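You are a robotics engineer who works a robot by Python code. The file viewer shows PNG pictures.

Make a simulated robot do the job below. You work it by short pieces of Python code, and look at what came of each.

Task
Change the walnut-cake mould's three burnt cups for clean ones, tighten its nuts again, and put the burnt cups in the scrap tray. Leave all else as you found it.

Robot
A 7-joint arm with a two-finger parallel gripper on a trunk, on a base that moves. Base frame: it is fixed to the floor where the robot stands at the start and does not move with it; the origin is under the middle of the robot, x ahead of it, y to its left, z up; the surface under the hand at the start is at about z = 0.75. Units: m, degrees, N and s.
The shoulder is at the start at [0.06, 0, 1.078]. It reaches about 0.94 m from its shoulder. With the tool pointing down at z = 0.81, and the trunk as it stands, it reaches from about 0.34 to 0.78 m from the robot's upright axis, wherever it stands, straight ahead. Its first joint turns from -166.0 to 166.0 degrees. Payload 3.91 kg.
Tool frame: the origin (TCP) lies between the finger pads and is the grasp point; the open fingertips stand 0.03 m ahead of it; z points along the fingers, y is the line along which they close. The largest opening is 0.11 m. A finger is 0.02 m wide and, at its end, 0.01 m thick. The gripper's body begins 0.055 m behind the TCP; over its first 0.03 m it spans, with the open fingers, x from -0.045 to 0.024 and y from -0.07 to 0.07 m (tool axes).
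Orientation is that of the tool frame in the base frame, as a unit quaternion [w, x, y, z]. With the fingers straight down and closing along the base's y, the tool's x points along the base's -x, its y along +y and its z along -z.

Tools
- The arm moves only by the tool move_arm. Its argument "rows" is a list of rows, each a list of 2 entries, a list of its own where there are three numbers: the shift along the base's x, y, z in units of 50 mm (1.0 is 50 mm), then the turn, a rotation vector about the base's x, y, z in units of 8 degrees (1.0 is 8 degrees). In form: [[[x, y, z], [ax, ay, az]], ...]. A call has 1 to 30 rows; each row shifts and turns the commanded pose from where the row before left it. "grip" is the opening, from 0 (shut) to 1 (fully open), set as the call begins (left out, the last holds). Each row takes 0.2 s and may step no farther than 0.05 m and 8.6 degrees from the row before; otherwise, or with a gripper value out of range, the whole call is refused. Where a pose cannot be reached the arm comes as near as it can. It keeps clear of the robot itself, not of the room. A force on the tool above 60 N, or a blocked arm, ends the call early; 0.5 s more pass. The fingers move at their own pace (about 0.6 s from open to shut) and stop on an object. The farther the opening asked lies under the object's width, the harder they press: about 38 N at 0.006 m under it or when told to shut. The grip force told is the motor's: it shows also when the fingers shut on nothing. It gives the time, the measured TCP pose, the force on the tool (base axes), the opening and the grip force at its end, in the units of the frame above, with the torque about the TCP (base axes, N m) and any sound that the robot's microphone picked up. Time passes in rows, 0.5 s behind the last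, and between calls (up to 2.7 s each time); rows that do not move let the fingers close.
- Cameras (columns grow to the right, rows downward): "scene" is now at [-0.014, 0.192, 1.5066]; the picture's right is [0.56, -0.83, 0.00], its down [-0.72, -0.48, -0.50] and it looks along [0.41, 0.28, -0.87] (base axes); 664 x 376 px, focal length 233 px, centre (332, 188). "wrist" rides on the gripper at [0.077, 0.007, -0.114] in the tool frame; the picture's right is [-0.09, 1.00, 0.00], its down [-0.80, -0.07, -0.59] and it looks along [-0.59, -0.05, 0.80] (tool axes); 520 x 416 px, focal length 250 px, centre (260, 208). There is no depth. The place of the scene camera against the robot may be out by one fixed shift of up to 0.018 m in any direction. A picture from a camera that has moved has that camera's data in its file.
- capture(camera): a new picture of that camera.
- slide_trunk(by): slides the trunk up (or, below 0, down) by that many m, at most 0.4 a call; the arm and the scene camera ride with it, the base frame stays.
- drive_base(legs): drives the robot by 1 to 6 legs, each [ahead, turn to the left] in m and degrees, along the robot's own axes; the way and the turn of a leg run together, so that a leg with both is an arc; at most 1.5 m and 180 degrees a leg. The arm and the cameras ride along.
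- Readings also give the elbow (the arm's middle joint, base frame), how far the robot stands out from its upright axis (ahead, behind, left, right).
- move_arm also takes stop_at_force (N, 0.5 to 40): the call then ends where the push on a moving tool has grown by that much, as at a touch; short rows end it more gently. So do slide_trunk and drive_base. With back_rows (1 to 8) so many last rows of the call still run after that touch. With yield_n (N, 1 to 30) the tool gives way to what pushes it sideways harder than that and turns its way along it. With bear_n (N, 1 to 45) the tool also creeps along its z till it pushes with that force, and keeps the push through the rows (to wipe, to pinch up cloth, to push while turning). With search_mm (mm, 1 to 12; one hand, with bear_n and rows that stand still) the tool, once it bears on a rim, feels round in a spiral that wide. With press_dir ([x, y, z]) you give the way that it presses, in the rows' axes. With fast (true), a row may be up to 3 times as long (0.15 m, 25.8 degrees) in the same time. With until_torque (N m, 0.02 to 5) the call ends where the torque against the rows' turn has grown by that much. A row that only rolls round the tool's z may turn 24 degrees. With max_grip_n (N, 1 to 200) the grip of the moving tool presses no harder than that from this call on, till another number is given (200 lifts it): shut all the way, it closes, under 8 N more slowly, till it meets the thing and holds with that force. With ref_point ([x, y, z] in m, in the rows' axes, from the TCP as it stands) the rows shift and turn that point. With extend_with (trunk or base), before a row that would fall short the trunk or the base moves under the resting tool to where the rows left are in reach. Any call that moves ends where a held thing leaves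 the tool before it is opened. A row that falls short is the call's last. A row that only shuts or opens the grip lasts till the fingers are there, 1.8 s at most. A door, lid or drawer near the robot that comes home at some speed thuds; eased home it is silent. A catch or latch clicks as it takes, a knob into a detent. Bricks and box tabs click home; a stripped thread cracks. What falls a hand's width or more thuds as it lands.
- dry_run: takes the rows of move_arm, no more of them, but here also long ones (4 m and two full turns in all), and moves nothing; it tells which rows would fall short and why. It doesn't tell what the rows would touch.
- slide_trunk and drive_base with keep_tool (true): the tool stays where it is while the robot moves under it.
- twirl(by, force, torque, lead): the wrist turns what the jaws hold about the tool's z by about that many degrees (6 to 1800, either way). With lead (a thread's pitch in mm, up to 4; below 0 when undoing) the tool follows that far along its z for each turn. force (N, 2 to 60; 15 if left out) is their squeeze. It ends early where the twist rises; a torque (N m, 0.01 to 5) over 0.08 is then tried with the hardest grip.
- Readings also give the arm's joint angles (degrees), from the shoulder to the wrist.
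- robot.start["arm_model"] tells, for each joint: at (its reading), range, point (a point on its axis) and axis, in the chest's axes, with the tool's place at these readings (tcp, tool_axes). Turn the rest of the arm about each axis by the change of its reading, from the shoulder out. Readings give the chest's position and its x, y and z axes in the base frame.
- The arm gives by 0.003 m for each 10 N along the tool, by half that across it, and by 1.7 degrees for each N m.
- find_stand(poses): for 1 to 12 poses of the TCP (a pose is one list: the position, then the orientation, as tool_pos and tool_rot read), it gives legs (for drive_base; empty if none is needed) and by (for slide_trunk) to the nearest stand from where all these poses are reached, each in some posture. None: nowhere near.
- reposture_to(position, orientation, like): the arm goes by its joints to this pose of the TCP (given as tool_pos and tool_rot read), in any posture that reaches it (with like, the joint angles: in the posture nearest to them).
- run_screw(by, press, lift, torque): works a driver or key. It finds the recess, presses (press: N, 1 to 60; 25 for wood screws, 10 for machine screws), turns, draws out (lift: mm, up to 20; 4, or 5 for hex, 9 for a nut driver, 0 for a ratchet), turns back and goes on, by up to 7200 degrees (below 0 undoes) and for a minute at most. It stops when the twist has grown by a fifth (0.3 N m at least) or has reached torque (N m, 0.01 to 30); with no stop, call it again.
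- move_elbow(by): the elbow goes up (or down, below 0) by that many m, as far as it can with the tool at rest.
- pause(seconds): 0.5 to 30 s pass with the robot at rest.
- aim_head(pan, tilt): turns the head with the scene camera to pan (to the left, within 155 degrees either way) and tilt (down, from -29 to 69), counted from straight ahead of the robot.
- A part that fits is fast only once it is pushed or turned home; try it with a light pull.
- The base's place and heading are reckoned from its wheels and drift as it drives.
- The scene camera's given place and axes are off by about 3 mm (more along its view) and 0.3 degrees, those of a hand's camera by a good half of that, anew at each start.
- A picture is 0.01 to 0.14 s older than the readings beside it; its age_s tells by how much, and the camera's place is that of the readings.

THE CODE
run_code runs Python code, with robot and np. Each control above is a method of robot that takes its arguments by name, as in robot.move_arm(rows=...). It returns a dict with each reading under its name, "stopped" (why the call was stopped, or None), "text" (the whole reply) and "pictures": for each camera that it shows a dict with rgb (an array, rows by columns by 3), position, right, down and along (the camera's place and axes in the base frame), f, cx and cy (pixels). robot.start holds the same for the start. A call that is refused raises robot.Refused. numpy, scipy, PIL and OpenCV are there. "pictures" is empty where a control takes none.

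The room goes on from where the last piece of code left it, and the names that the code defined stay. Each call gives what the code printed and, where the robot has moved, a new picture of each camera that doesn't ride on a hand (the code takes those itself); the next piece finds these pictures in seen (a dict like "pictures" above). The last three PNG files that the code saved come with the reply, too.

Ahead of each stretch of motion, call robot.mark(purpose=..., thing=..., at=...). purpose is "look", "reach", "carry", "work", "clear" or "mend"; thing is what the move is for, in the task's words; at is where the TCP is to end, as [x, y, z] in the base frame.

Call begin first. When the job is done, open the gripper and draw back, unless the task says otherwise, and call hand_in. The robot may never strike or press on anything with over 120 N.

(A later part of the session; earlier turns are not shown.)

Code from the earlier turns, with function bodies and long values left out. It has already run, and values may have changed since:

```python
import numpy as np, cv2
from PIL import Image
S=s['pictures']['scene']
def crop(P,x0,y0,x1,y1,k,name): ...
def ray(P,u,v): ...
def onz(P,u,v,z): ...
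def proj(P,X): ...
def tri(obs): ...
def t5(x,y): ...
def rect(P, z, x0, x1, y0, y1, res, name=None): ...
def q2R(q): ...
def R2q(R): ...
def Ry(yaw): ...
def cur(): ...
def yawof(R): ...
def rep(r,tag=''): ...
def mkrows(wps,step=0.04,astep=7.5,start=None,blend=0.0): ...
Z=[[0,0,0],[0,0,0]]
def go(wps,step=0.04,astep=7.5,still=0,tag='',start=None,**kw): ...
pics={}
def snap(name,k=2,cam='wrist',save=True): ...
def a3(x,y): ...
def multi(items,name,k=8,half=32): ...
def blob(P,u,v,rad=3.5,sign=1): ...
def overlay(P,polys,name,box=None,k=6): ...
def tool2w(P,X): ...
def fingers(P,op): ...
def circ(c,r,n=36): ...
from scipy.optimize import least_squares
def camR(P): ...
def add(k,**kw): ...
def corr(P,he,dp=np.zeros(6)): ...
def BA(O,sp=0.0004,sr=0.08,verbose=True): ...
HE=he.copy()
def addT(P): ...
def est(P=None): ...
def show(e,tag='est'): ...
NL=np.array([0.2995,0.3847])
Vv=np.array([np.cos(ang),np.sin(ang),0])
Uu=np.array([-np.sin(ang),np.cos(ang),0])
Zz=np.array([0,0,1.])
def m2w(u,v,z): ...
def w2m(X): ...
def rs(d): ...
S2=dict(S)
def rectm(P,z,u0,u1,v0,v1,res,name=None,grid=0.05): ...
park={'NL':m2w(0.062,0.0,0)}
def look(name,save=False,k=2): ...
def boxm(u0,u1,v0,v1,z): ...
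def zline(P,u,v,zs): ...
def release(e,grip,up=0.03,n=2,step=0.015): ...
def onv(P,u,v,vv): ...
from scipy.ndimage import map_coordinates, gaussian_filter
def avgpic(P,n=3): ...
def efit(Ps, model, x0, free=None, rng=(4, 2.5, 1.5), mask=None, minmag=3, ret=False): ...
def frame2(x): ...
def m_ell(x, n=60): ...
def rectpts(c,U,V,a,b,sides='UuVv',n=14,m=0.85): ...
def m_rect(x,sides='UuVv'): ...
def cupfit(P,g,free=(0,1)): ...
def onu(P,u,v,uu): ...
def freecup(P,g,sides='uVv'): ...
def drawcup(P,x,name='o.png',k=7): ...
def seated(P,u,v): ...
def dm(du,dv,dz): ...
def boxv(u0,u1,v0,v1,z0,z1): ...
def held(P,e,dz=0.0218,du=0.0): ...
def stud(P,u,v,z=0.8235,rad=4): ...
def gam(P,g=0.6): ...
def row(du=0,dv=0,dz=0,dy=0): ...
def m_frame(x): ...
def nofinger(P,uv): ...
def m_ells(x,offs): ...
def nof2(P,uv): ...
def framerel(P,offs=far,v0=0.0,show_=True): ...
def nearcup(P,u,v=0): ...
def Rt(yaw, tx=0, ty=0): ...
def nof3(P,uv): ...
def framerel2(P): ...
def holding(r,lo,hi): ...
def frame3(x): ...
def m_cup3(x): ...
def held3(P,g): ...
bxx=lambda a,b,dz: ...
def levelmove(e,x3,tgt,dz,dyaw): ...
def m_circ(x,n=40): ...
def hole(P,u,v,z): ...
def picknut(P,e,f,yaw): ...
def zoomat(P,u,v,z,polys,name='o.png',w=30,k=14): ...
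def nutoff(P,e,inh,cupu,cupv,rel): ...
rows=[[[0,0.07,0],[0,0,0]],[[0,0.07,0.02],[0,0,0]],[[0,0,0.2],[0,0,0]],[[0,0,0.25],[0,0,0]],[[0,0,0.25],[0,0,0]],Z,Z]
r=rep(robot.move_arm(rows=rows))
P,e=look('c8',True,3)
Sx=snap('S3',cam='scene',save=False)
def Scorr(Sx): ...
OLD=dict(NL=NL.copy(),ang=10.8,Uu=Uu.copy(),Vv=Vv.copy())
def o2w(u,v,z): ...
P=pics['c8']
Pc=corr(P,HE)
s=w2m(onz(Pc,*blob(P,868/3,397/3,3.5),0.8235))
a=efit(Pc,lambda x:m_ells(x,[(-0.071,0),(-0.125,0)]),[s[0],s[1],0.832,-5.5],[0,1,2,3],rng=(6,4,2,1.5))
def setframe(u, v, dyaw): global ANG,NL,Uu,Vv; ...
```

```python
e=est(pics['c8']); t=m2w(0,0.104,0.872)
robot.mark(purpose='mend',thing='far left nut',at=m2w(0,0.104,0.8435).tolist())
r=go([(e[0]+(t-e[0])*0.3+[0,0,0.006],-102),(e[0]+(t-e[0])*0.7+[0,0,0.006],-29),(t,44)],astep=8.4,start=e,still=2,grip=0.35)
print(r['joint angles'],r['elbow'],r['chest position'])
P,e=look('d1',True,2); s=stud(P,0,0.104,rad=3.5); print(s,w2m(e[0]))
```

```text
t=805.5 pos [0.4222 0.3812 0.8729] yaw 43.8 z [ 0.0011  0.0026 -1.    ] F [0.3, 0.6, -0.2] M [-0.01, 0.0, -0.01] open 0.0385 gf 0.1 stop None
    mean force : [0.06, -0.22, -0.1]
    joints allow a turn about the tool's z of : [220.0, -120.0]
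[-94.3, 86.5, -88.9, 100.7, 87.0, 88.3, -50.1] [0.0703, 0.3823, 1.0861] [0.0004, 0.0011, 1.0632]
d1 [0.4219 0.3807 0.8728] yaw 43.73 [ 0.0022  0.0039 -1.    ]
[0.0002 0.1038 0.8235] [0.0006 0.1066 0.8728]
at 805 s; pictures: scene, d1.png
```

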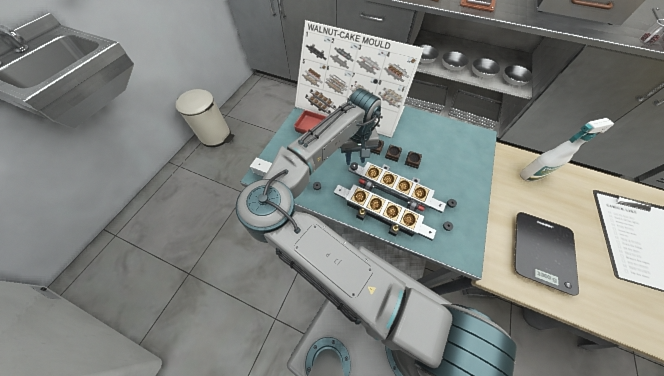

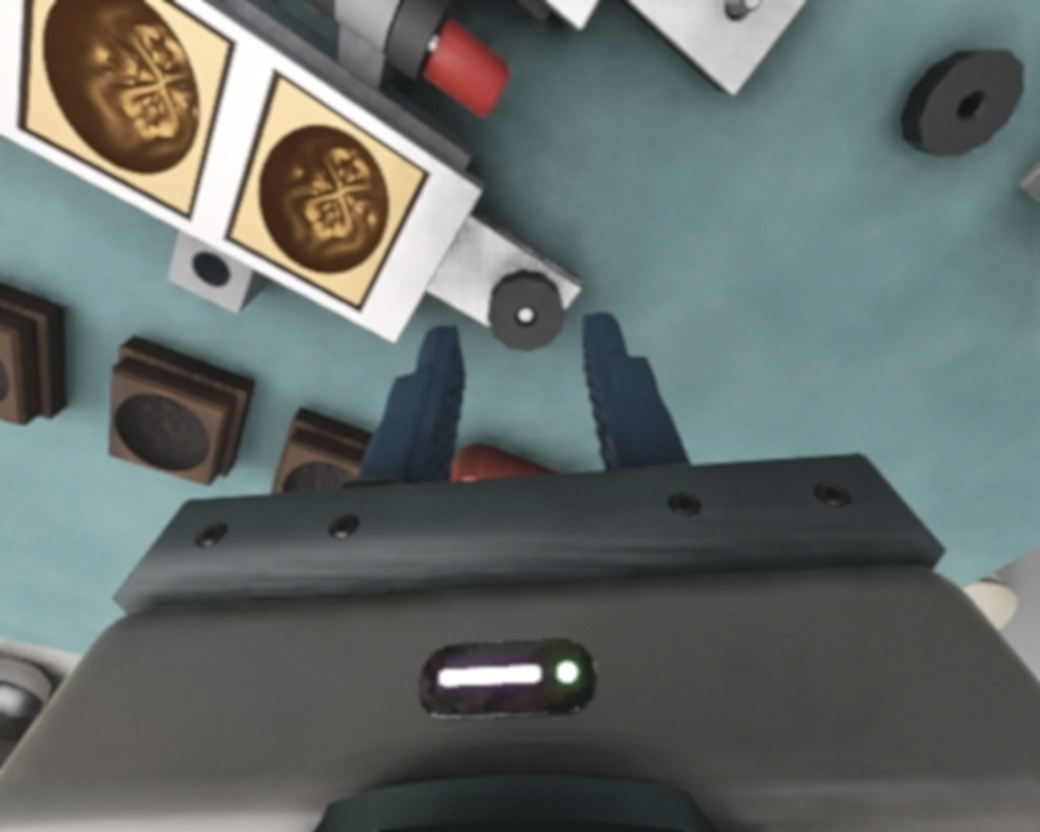

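```python
r=rep(robot.move_elbow(by=0.28)); print(r['joint angles'],r['elbow'],r['chest position'])
P,e=look('d2'); s=stud(P,0,0.104,rad=3.5); print(s,w2m(e[0]))
r=go([(m2w(s[0],s[1],0.8440),44)],step=0.011,start=e,still=1,stop_at_force=8); print(r['joint angles'],r['elbow'])
P,e=look('d3',True,2); s=stud(P,0,0.104,rad=3); print(s,w2m(e[0]))
```

```text
t=807.9 pos [0.4207 0.3825 0.8725] yaw 43.8 z [ 0.0011  0.0026 -1.    ] F [1.0, -0.5, 0.2] M [0.0, 0.0, 0.0] open 0.0385 gf 0.0 stop None
    out of reach, approached as far as the arm can : row 1
[-60.1, 41.8, -18.4, 100.8, 19.1, 40.3, -12.3] [0.2093, 0.2374, 1.3232] [0.0001, 0.002, 1.0623]
d2 [0.4211 0.3819 0.8735] yaw 43.75 [ 0.0014  0.0034 -1.    ]
[0.0008 0.104  0.8235] [0.0019 0.1059 0.8735]
 t=809.5 pos [0.4174 0.3785 0.8421] yaw 44.3 z [ 0.0011  0.0026 -1.    ] F [0.1, -0.2, -0.6] M [0.02, -0.01, 0.03] open 0.0385 gf 0.0 stop None
    joints allow a turn about the tool's z of : [220.0, -220.0]
[-58.9, 44.8, -16.7, 101.5, 20.1, 36.6, -13.7] [0.2213, 0.2439, 1.3073]
d3 [0.4191 0.3793 0.8427] yaw 44.14 [ 0.0002  0.0017 -1.    ]
[0.001  0.1045 0.8235] [-0.0005  0.1036  0.8427]
at 810 s; pictures: scene, d3.png
```

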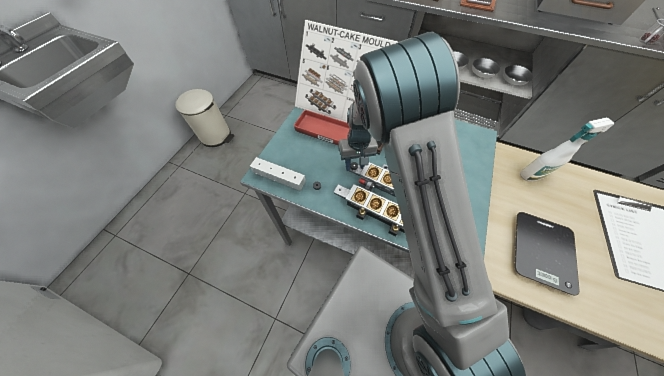

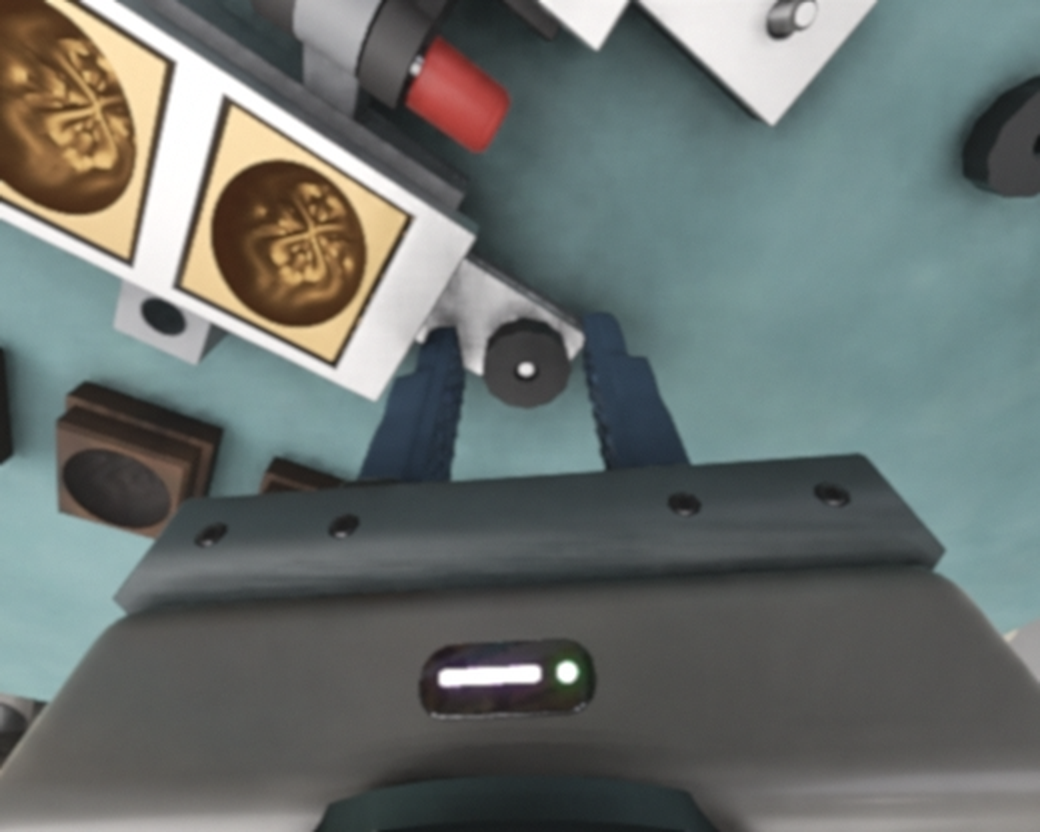

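```python
robot.mark(purpose='work',thing='far left nut: tighten',at=m2w(0,0.104,0.8435).tolist())
r=go([(m2w(s[0],s[1],0.8432),44.1)],start=e)
r=rep(robot.move_arm(rows=[Z]*3,grip=0.0,max_grip_n=200))
y0=yawof(cur()[1])
r=rep(robot.move_arm(rows=[row(dy=-4)]*25,until_torque=0.6)); print(r['text']); print('turned',yawof(cur()[1])-y0)
P,e=look('d4',True,2); print(stud(P,0,0.104,rad=3))
```

```text
t=810.0 pos [0.4212 0.3805 0.8454] yaw 44.3 z [ 0.0011  0.0026 -1.    ] F [-0.3, -0.5, 0.3] M [-0.04, -0.02, -0.01] open 0.0385 gf 0.1 stop None
    joints allow a turn about the tool's z of : [220.0, -220.0]
 t=811.0 pos [0.42   0.3817 0.8441] yaw 44.4 z [ 0.0011  0.0026 -1.    ] F [-1.4, 1.0, 0.4] M [0.06, 0.03, 0.04] open 0.0258 gf 37.5 stop None
    mean force : [-0.93, 1.19, 0.79]
    joints allow a turn about the tool's z of : [220.0, -220.0]
 t=817.5 pos [0.4193 0.3813 0.8435] yaw -55.3 z [-0.0008  0.0072 -1.    ] F [1.2, 3.2, 0.4] M [0.0, 0.02, 0.3] open 0.027 gf 37.7 stop None
    joints allow a turn about the tool's z of : [120.0, -320.0]
clock: 817.5
tool_pos: [0.4193, 0.3813, 0.8435]
tool_rot: [-0.002, 0.464, 0.886, 0.003]
contact_force: [1.2, 3.2, 0.4]
moment: [0.0, 0.02, 0.3]
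opening: 0.027
gripper_force: 37.7
joint angles: [-74.4, 50.7, -38.9, 101.1, 44.3, 44.4, 67.9]
elbow: [0.1659, 0.2927, 1.281]
joints allow a turn about the tool's z of: [120.0, -320.0]
trunk travel left (down, up): [-0.507, 0.103]
robot x, y, heading: [-0.0024, 0.0, 0.0]
stands out: [0.479, 0.25, 0.475, 0.258]
chest position: [-0.0, 0.0005, 1.0605]
chest axes: [[1.0, 0.0002, -0.0002], [-0.0002, 1.0, -0.0006], [0.0002, 0.0006, 1.0]]
head pan, tilt: [33.8, 60.3]
turned -99.69286258997445
d4 [0.4199 0.3802 0.8433] yaw -55.28 [-0.0006  0.0055 -1.    ]
[0.0002 0.1043 0.8235]
at 818 s; pictures: scene, d4.png
```

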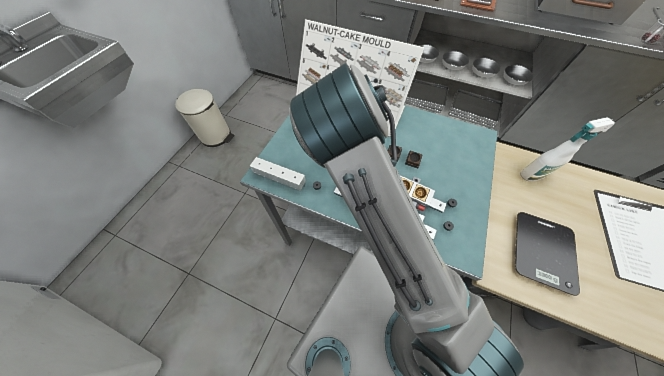

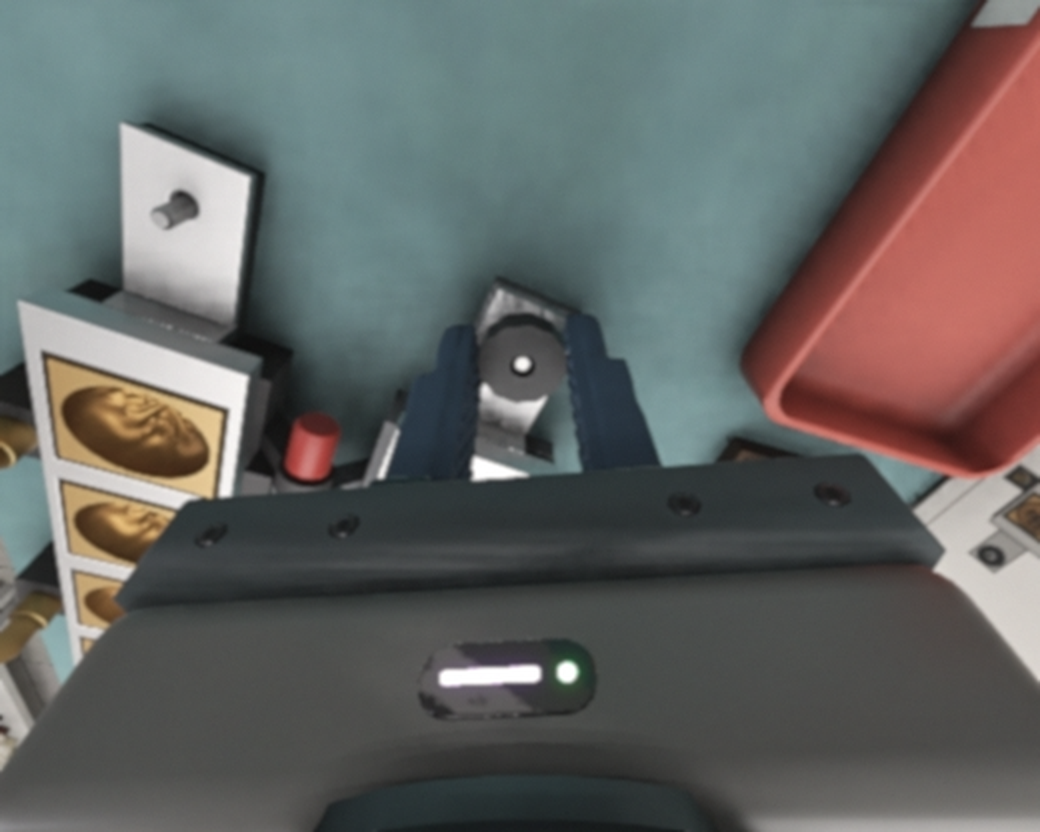

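```python
def nutview(P,c,k=0.0001,w=0.02):
    Pc=corr(P,HE); uv=blob(P,*proj(Pc,c),3); c=onz(Pc,*uv,0.8235)
    g=np.arange(-w,w,k); A_,B_=np.meshgrid(g,g,indexing='ij')
    return c,Pc,A_,B_
def nutimg(P,c,Uv,Vw):
    c,Pc,A_,B_=nutview(P,c); Xw=c-A_[...,None]*Vw-B_[...,None]*Uv; uv=proj(Pc,Xw)
    return cv2.remap(gam(P,0.6)['rgb'],(uv[...,0]-.5).astype(np.float32),(uv[...,1]-.5).astype(np.float32),cv2.INTER_CUBIC)
def phase(P,c,Uv,Vw,half=65):
    c,Pc,_,_=nutview(P,c); away=c-Pc['position']; a0=np.arctan2(away@Uv,away@Vw)
    th=a0+np.radians(np.arange(-half,half+.1,1.5)); rr=np.arange(0.0105,0.0165,0.00005)
    Xw=c+rr[None,:,None]*(np.cos(th)[:,None,None]*Vw+np.sin(th)[:,None,None]*Uv); uv=proj(Pc,Xw)
    im=P['rgb'].astype(float)[...,1]; pr=map_coordinates(im,[uv[...,1]-.5,uv[...,0]-.5],order=3)
    g=pr[:,8:]-pr[:,:-8]; R_=rr[4:-4][np.abs(g).argmax(1)]
    M=np.stack([np.ones_like(th),np.cos(th),np.sin(th),np.cos(12*th),np.sin(12*th)],1)
    s_=least_squares(lambda x:(M@x-R_)*1000,np.linalg.lstsq(M,R_,rcond=None)[0],loss='soft_l1',f_scale=0.1); x=s_.x
    return round(np.degrees(np.arctan2(x[4],x[3]))/12%30,1),round(np.hypot(x[3],x[4])*1000,2)
ims=[]
for n in ('X2','c6','c7','c8','d1','d3','d4'):
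    old=n in('X2','c6'); c=o2w(0,0.104,0.8235) if old else m2w(0,0.104,0.8235); Uv,Vw=(OLD['Uu'],OLD['Vv']) if old else (Uu,Vv)
    print(n,phase(pics[n],c,Uv,Vw)); ims.append(nutimg(pics[n],c,Uv,Vw))
ims.append(ims[0]*0)
Image.fromarray(np.vstack([np.hstack(ims[:4]),np.hstack(ims[4:])])).save('m.png')
```

```text
X2 (np.float64(15.9), np.float64(0.22))
c6 (np.float64(24.2), np.float64(0.21))
c7 (np.float64(10.0), np.float64(0.18))
c8 (np.float64(7.6), np.float64(0.21))
d1 (np.float64(9.4), np.float64(0.26))
d3 (np.float64(9.0), np.float64(0.15))
d4 (np.float64(18.1), np.float64(0.21))
at 818 s; pictures: m.png
```

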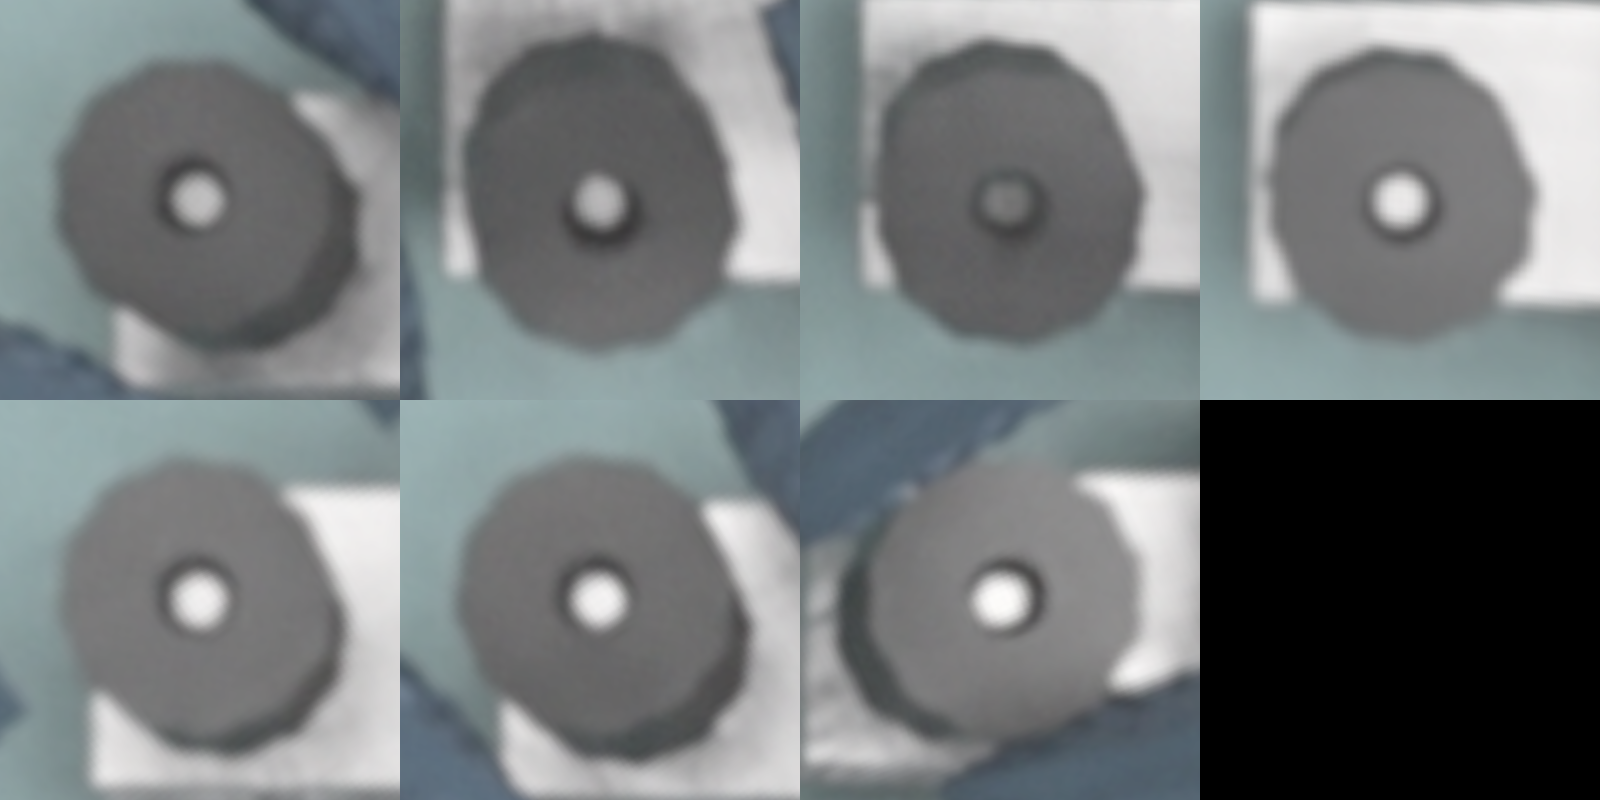

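```python
for i in range(3):
    r=rep(robot.move_arm(rows=[row(dy=-3)]*3+[Z]))
    P,e=look('d5_%d'%i); avgpic(P,2); print('phase',phase(P,m2w(0,0.104,0.8235),Uu,Vv,55))
```

```text
t=818.5 pos [0.42   0.3801 0.8441] yaw -64.9 z [-0.0061  0.0015 -1.    ] F [-2.5, 0.5, 4.0] M [-0.02, -0.03, 0.05] open 0.0266 gf 38.2 stop None
    joints allow a turn about the tool's z of : [110.0, -330.0]
d5_0 [0.4215 0.3811 0.8434] yaw -64.99 [-0.0053  0.002  -1.    ]
phase (np.float64(12.8), np.float64(0.21))
 t=819.4 pos [0.4197 0.3804 0.844 ] yaw -74.3 z [-0.0036  0.0052 -1.    ] F [1.2, -0.4, 1.2] M [0.02, 0.03, -0.08] open 0.0255 gf 38.4 stop None
    joints allow a turn about the tool's z of : [100.0, -340.0]
d5_1 [0.4216 0.3805 0.8441] yaw -74.28 [-0.0056  0.0052 -1.    ]
phase (np.float64(13.3), np.float64(0.19))
 t=820.3 pos [0.4205 0.3815 0.8435] yaw -81.9 z [-0.0017  0.0041 -1.    ] F [-1.2, 0.4, 0.6] M [0.02, 0.0, 0.53] open 0.0252 gf 37.5 stop None
    joints allow a turn about the tool's z of : [90.0, -350.0]
d5_2 [0.4207 0.3819 0.8443] yaw -81.89 [-0.0029  0.0052 -1.    ]
phase (np.float64(12.5), np.float64(0.18))
at 820 s; pictures: scene
```

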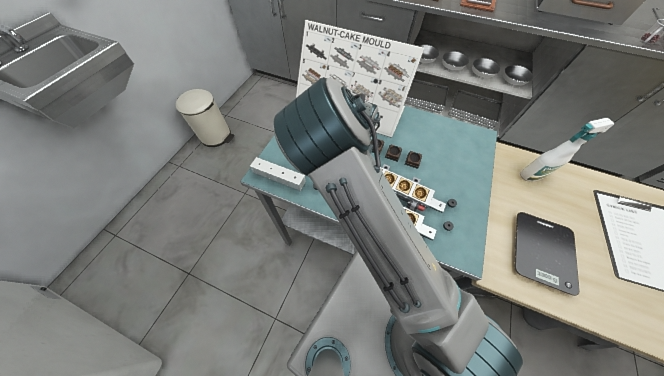

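```python
def rect2(P,tow,z,u0,u1,v0,v1,res=0.0001):
    us=np.arange(u1,u0,-res); vs=np.arange(v1,v0,-res); Vg,Ug=np.meshgrid(vs,us,indexing='ij')
    o=tow(0,0,z); U_=tow(1,0,z)-o; V_=tow(0,1,z)-o
    uv=proj(corr(P,HE),o+Ug[...,None]*U_+Vg[...,None]*V_)
    im=cv2.remap(gam(P,0.7)['rgb'],(uv[...,0]-.5).astype(np.float32),(uv[...,1]-.5).astype(np.float32),cv2.INTER_CUBIC).copy()
    for u in np.arange(np.ceil(u0*100),u1*100)/100:
        x=int(round((u1-u)/res)); cv2.line(im,(x,0),(x,25),(255,255,0)); cv2.putText(im,'%.0f'%(u*1000),(x-12,40),0,0.4,(255,255,0))
    return im
ims=[rect2(pics[n],f,0.832,-0.105,-0.03,0.03,0.075) for n,f in (('D',o2w),('a5',o2w),('c5',o2w),('d1',m2w),('d3',m2w),('c8',m2w))]
Image.fromarray(np.vstack([np.hstack(ims[i:i+2]) for i in (0,2,4)])).save('m.png')
```

```text
at 820 s; pictures: m.png
```

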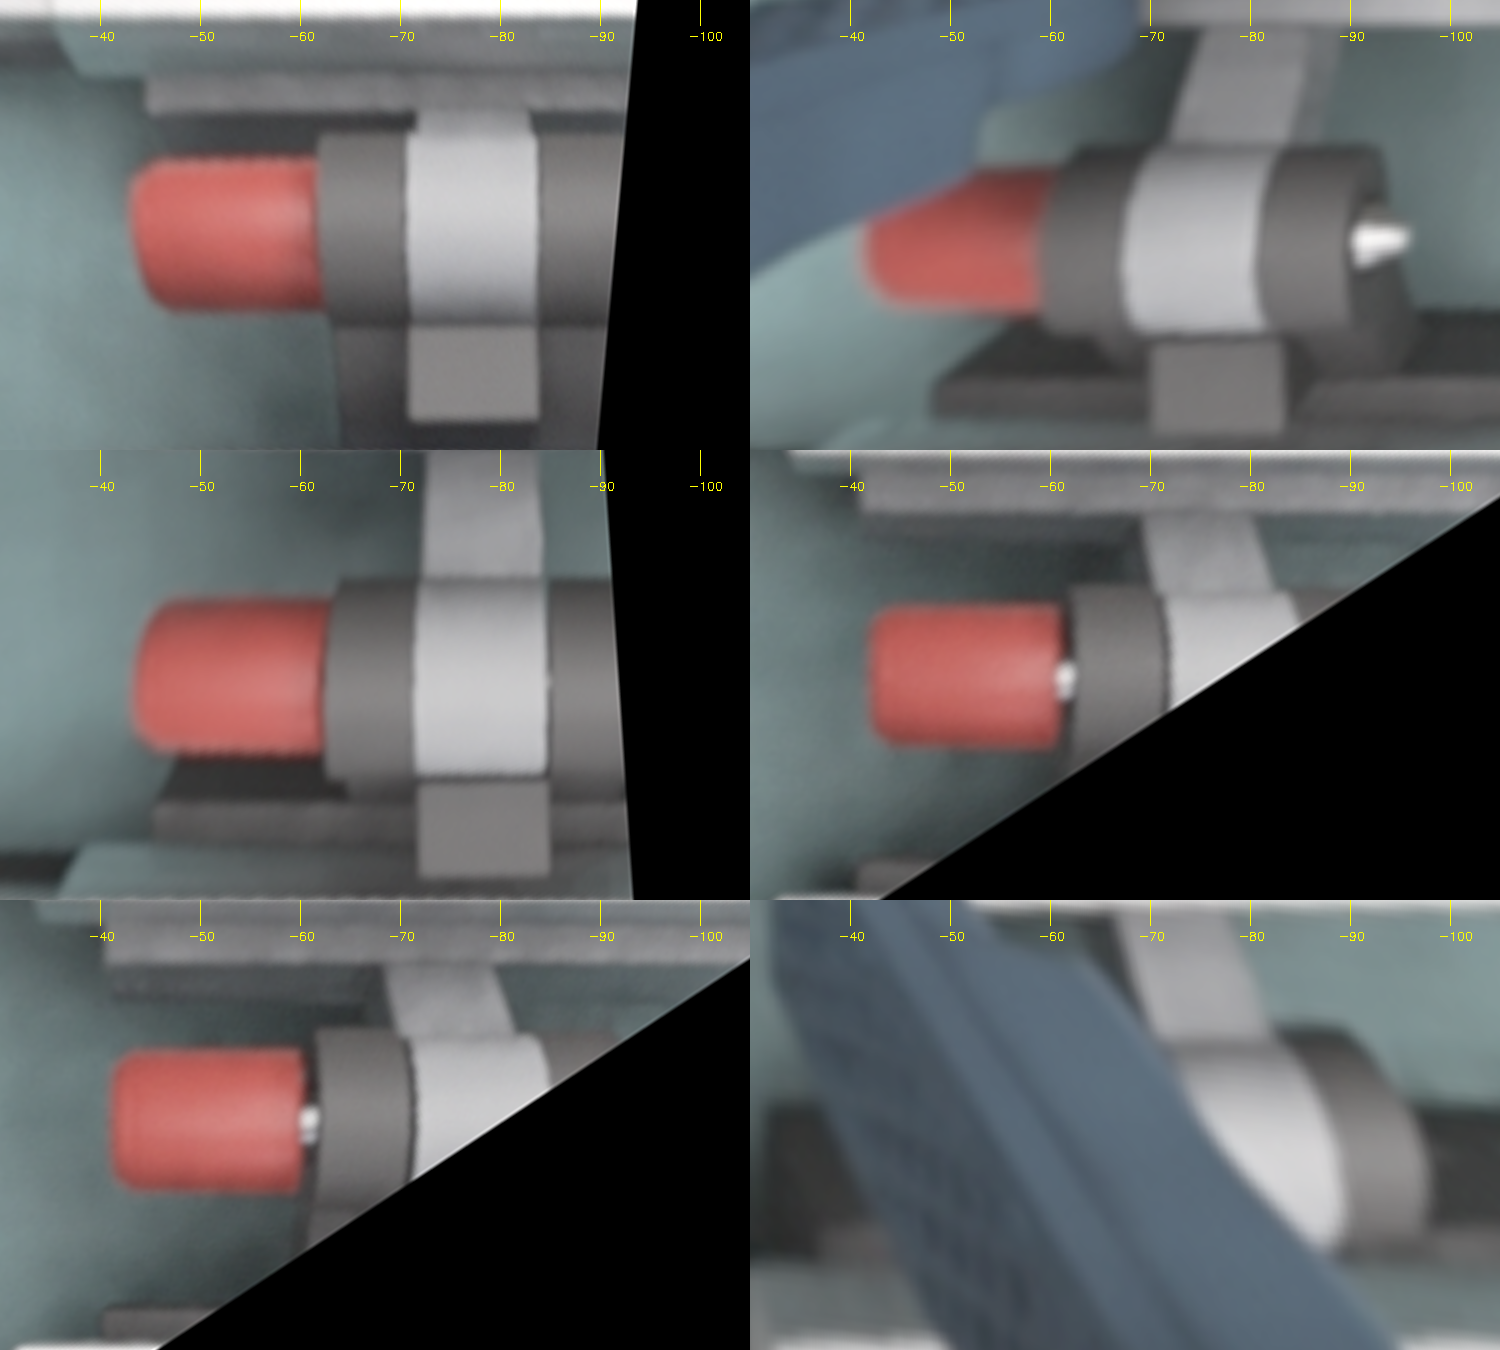

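```python
YU=ANG+90
e=est(pics['d5_2'])
robot.mark(purpose='clear',thing='far left nut',at=(e[0]+[0,0,0.025]).tolist())
e1=release(e,0.34,0.024,n=2,step=0.012)
robot.mark(purpose='mend',thing='left hinge pin of the mould',at=m2w(-0.015,0.052,0.854).tolist())
r=go([(m2w(0,0.09,0.875),-55),(m2w(-0.003,0.058,0.872),-8),(m2w(-0.005,0.052,0.854),ANG,0.009)],start=e1,still=2,astep=8.2)
P,e=look('e1',True,3); avgpic(P); print(w2m(e[0]),r['joint angles'])
```

```text
release t=821.7 pos [0.4199 0.3792 0.8659] yaw -83.2 z [-0.0017  0.0042 -1.    ] F [0.1, -0.3, -0.7] M [-0.02, 0.04, -0.01] open 0.0373 gf 0.1 stop None
    joints allow a turn about the tool's z of : [90.0, -350.0]
 t=824.9 pos [0.3667 0.368  0.8521] yaw 4.2 z [ 0.0041 -0.0019 -1.    ] F [-0.1, -0.3, -1.0] M [0.01, 0.0, 0.02] open 0.0373 gf 0.0 stop None
    mean force : [0.1, 0.37, -0.19]
    joints allow a turn about the tool's z of : [180.0, -270.0]
e1 [0.3681 0.3687 0.8528] yaw 4.41 [ 0.0028 -0.0011 -1.    ]
[-0.0063  0.0518  0.8528] [-71.0, 41.4, -26.6, 110.4, 30.7, 35.3, 20.2]
at 825 s; pictures: scene, e1.png
```

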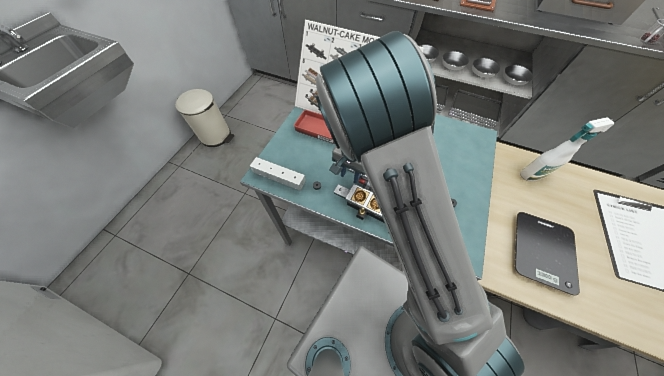

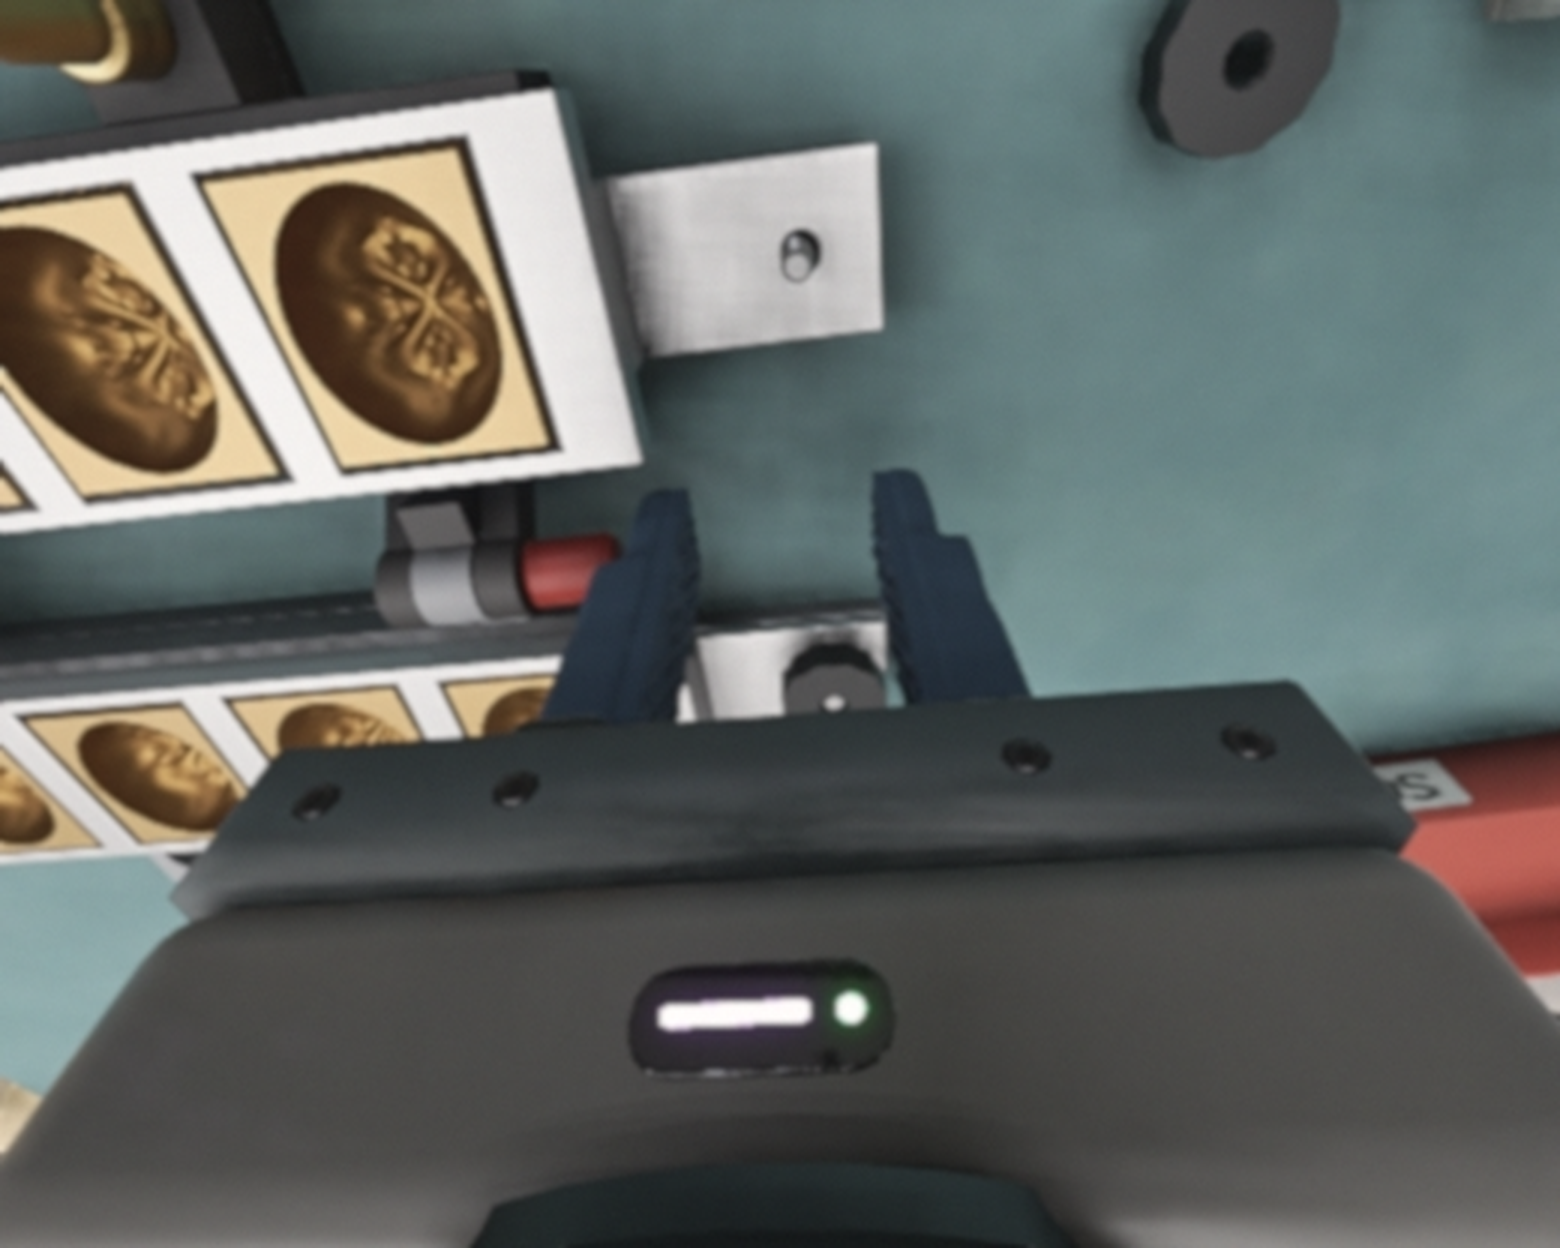

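```python
r=go([(e[0]+dm(-0.013,0,0),None,0.0015)],start=e,stop_at_force=4); print(r['text'])
P,e=look('e2',True,3); avgpic(P); print(w2m(e[0]))
ims=[rect2(pics[n],m2w,0.832,-0.105,-0.03,0.03,0.075) for n in ('e1','e2')]
Image.fromarray(np.vstack(ims)).save('m.png')
for n in ('e1','e2'): print(efit(corr(pics[n],HE),m_ell,[-0.071,0,0.832,0,0.0183,0.0218],[0,1,2],rng=(4,2,1.5)))
```

```text
t=827.1 pos [0.3681 0.361  0.8538] yaw 4.2 z [ 0.004   0.0001 -1.    ] F [0.0, 1.0, -0.3] M [0.03, -0.01, 0.01] open 0.0368 gf 0.1 stop stopped in row 9: the force on the tool changed by as much as was asked; the commanded pose now lies on the row's line, as far along as the tool got
    joints allow a turn about the tool's z of : [180.0, -270.0]
    stopped in row 9 : the force on the tool changed by as much as was asked; the commanded pose now lies on the row's line, as far along as the tool got
clock: 827.1
tool_pos: [0.3681, 0.361, 0.8538]
tool_rot: [0.002, -0.037, 0.999, 0.0]
contact_force: [0.0, 1.0, -0.3]
moment: [0.03, -0.01, 0.01]
opening: 0.0368
gripper_force: 0.1
joint angles: [-70.4, 40.8, -26.5, 111.5, 30.6, 34.7, 19.5]
elbow: [0.1679, 0.2526, 1.3273]
joints allow a turn about the tool's z of: [180.0, -270.0]
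trunk travel left (down, up): [-0.507, 0.103]
robot x, y, heading: [-0.0024, 0.0, 0.0]
stands out: [0.425, 0.25, 0.419, 0.258]
chest position: [0.0, -0.0, 1.0614]
chest axes: [[1.0, 0.0001, 0.0], [-0.0001, 1.0, -0.0003], [0.0, 0.0003, 1.0]]
head pan, tilt: [33.8, 60.3]
stopped in row 9: the force on the tool changed by as much as was asked; the commanded pose now lies on the row's line, as far along as the tool got
e2 [0.3682 0.3618 0.8534] yaw 4.33 [ 0.0018 -0.0012 -1.    ]
[-0.0131  0.0513  0.8534]
(array([-0.069 ,  0.0012,  0.8324,  0.    ,  0.0183,  0.0218]), np.float64(0.005475436885002933), 60)
(array([-0.0674, -0.0017,  0.8395,  0.    ,  0.0183,  0.0218]), np.float64(0.5413827823171076), 26)
at 827 s; pictures: scene, e2.png, m.png
```

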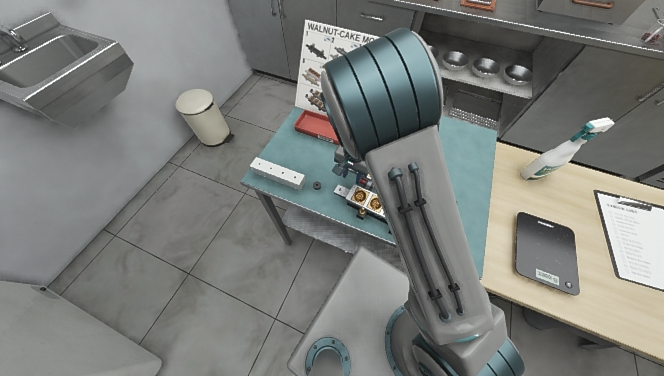

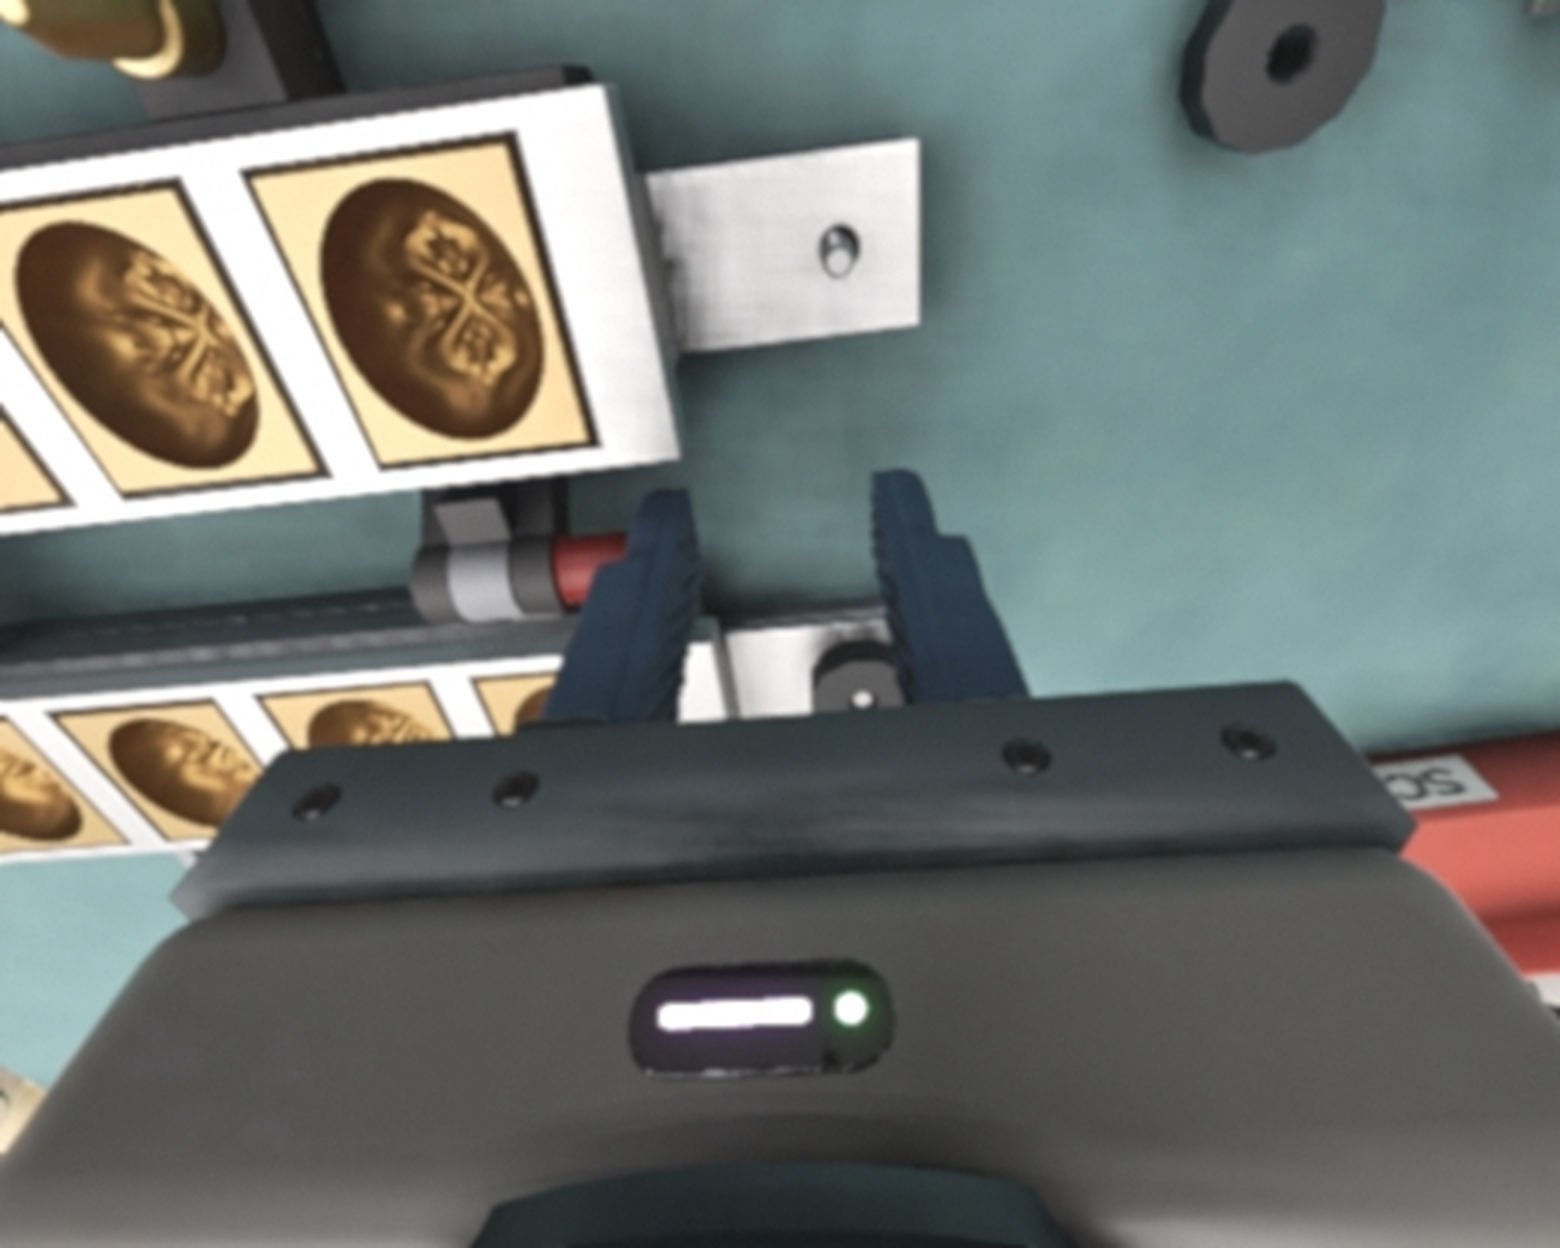

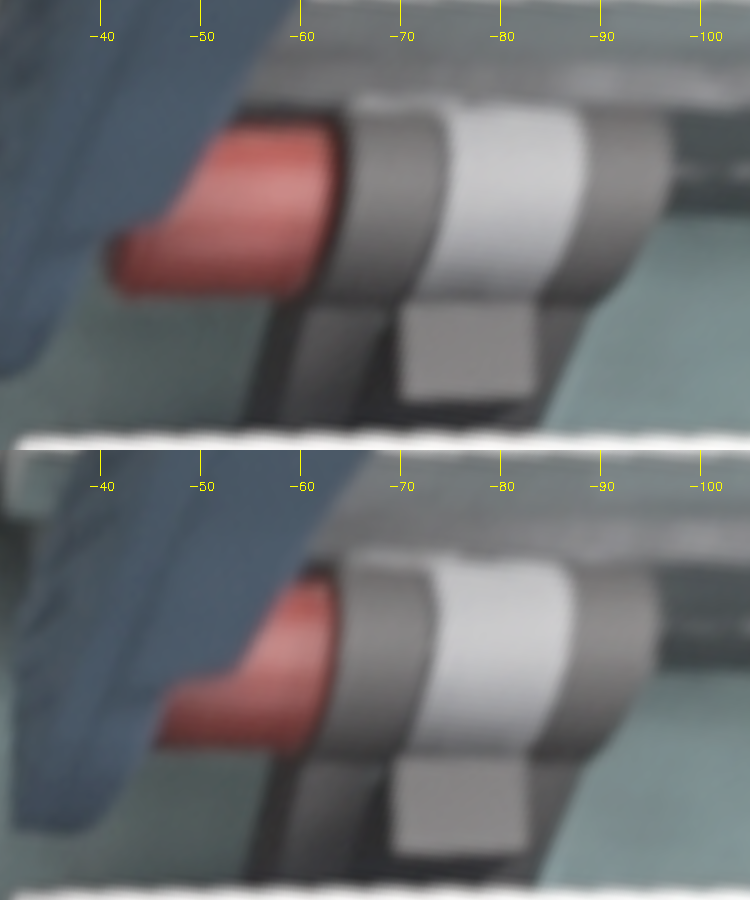

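```python
pm=w2m(park['NL'])
robot.mark(purpose='reach',thing='near left nut',at=park['NL'].tolist())
r=go([(m2w(-0.006,0.051,0.857),None),(m2w(0.005,0.045,0.878),20,0.012),(m2w(0.04,0.012,0.88),72),(m2w(pm[0],pm[1],0.866),122)],start=e,still=2,astep=8.3,grip=0.36)
P,e=look('f1',True,2); avgpic(P); print(w2m(e[0]),r['joint angles'])
f=hole(P,pm[0],pm[1],0.812); print(f)
assert np.hypot(f[0][0]-pm[0],f[0][1]-pm[1])<0.004 and 0.003<f[0][3]<0.0045
def picknut(P,e,f,yaw):
    r=go([(m2w(f[0][0],f[0][1],0.8335),yaw)],step=0.011,start=e,stop_at_force=6,still=1)
    assert not r['stopped']
    r=rep(robot.move_arm(rows=[Z]*3,grip=0.0,max_grip_n=20))
    P,e=look('pick'); avgpic(P); m=w2m(e[0]); h=hole(P,m[0],m[1],0.812); inh=e[1].inv().apply(m2w(*h[0][:3])-e[0]); print('nut',h,'in tool',inh)
    assert holding(r,0.024,0.029)
    return P,e,inh
P,e,inh=picknut(P,e,f,122)
robot.mark(purpose='carry',thing='near left nut',at=m2w(0,0,0.848).tolist())
r=go([(e[0]+[0,0,0.02],None,0.02),(m2w(0.055,-0.014,0.865),122,0.02),(m2w(0.018,-0.006,0.864),122,0.018)],start=e,still=2)
P,e=look('f2',True,2); avgpic(P); print(w2m(e[0])); assert holding(r,0.024,0.029)
cx=efit(corr(P,HE),m_ell,[-0.070,0.001,0.832,0,0.0183,0.0218],[0,1,2],rng=(6,4,2,1.5)); print(cx)
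zoomat(P,0,0,0.82,[m_circ([cx[0][0]+0.071,cx[0][1],cx[0][2]-0.009,0.003])[0]])
```

```text
t=831.2 pos [0.2879 0.4448 0.8642] yaw 121.7 z [ 0. -0. -1.] F [0.4, -0.9, 0.4] M [0.0, 0.0, 0.03] open 0.04 gf 0.0 stop None
    mean force : [-0.05, 0.05, 0.16]
    joints allow a turn about the tool's z of : [280.0, -160.0]
f1 [0.2875 0.4439 0.8648] yaw 121.76 [ 0.0032 -0.002  -1.    ]
[ 0.0762 -0.0213  0.8648] [-61.2, 39.8, 2.1, 106.2, -2.6, 34.1, -56.7]
(array([ 0.0776, -0.0212,  0.812 ,  0.0036]), np.float64(0.24249655670821238), 40)
 t=833.0 pos [0.2888 0.4437 0.8338] yaw 122.1 z [-0.0033  0.0064 -1.    ] F [-0.4, -0.2, -0.4] M [-0.03, -0.03, -0.01] open 0.04 gf 0.0 stop None
    joints allow a turn about the tool's z of : [280.0, -160.0]
 t=834.4 pos [0.2897 0.4454 0.8343] yaw 122.2 z [-0.0053  0.0029 -1.    ] F [0.5, -0.4, -0.3] M [0.01, -0.04, 0.01] open 0.0252 gf 16.8 stop None
    mean force : [0.1, 0.03, 0.36]
    joints allow a turn about the tool's z of : [280.0, -160.0]
pick [0.2889 0.4437 0.8342] yaw 122.12 [-0.0065  0.0028 -1.    ]
nut (array([ 0.0771, -0.0211,  0.812 ,  0.0033]), np.float64(0.3615027921763719), 40) in tool [-0.0015  0.0004  0.0222]
 t=836.2 pos [0.3077 0.3895 0.8638] yaw 122.1 z [ 0.0008 -0.0027 -1.    ] F [0.1, -0.4, -0.5] M [0.01, -0.03, -0.02] open 0.0252 gf 17.1 stop None
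    mean force : [0.39, -0.32, -0.58]
    joints allow a turn about the tool's z of : [290.0, -160.0]
f2 [0.3062 0.3896 0.8642] yaw 122.21 [-0.0011 -0.0003 -1.    ]
[ 0.0204 -0.0078  0.8642]
(array([-0.0682, -0.0003,  0.8335,  0.    ,  0.0183,  0.0218]), np.float64(0.020762262788390703), 31)
at 836 s; pictures: scene, f1.png, f2.png, o.png
```

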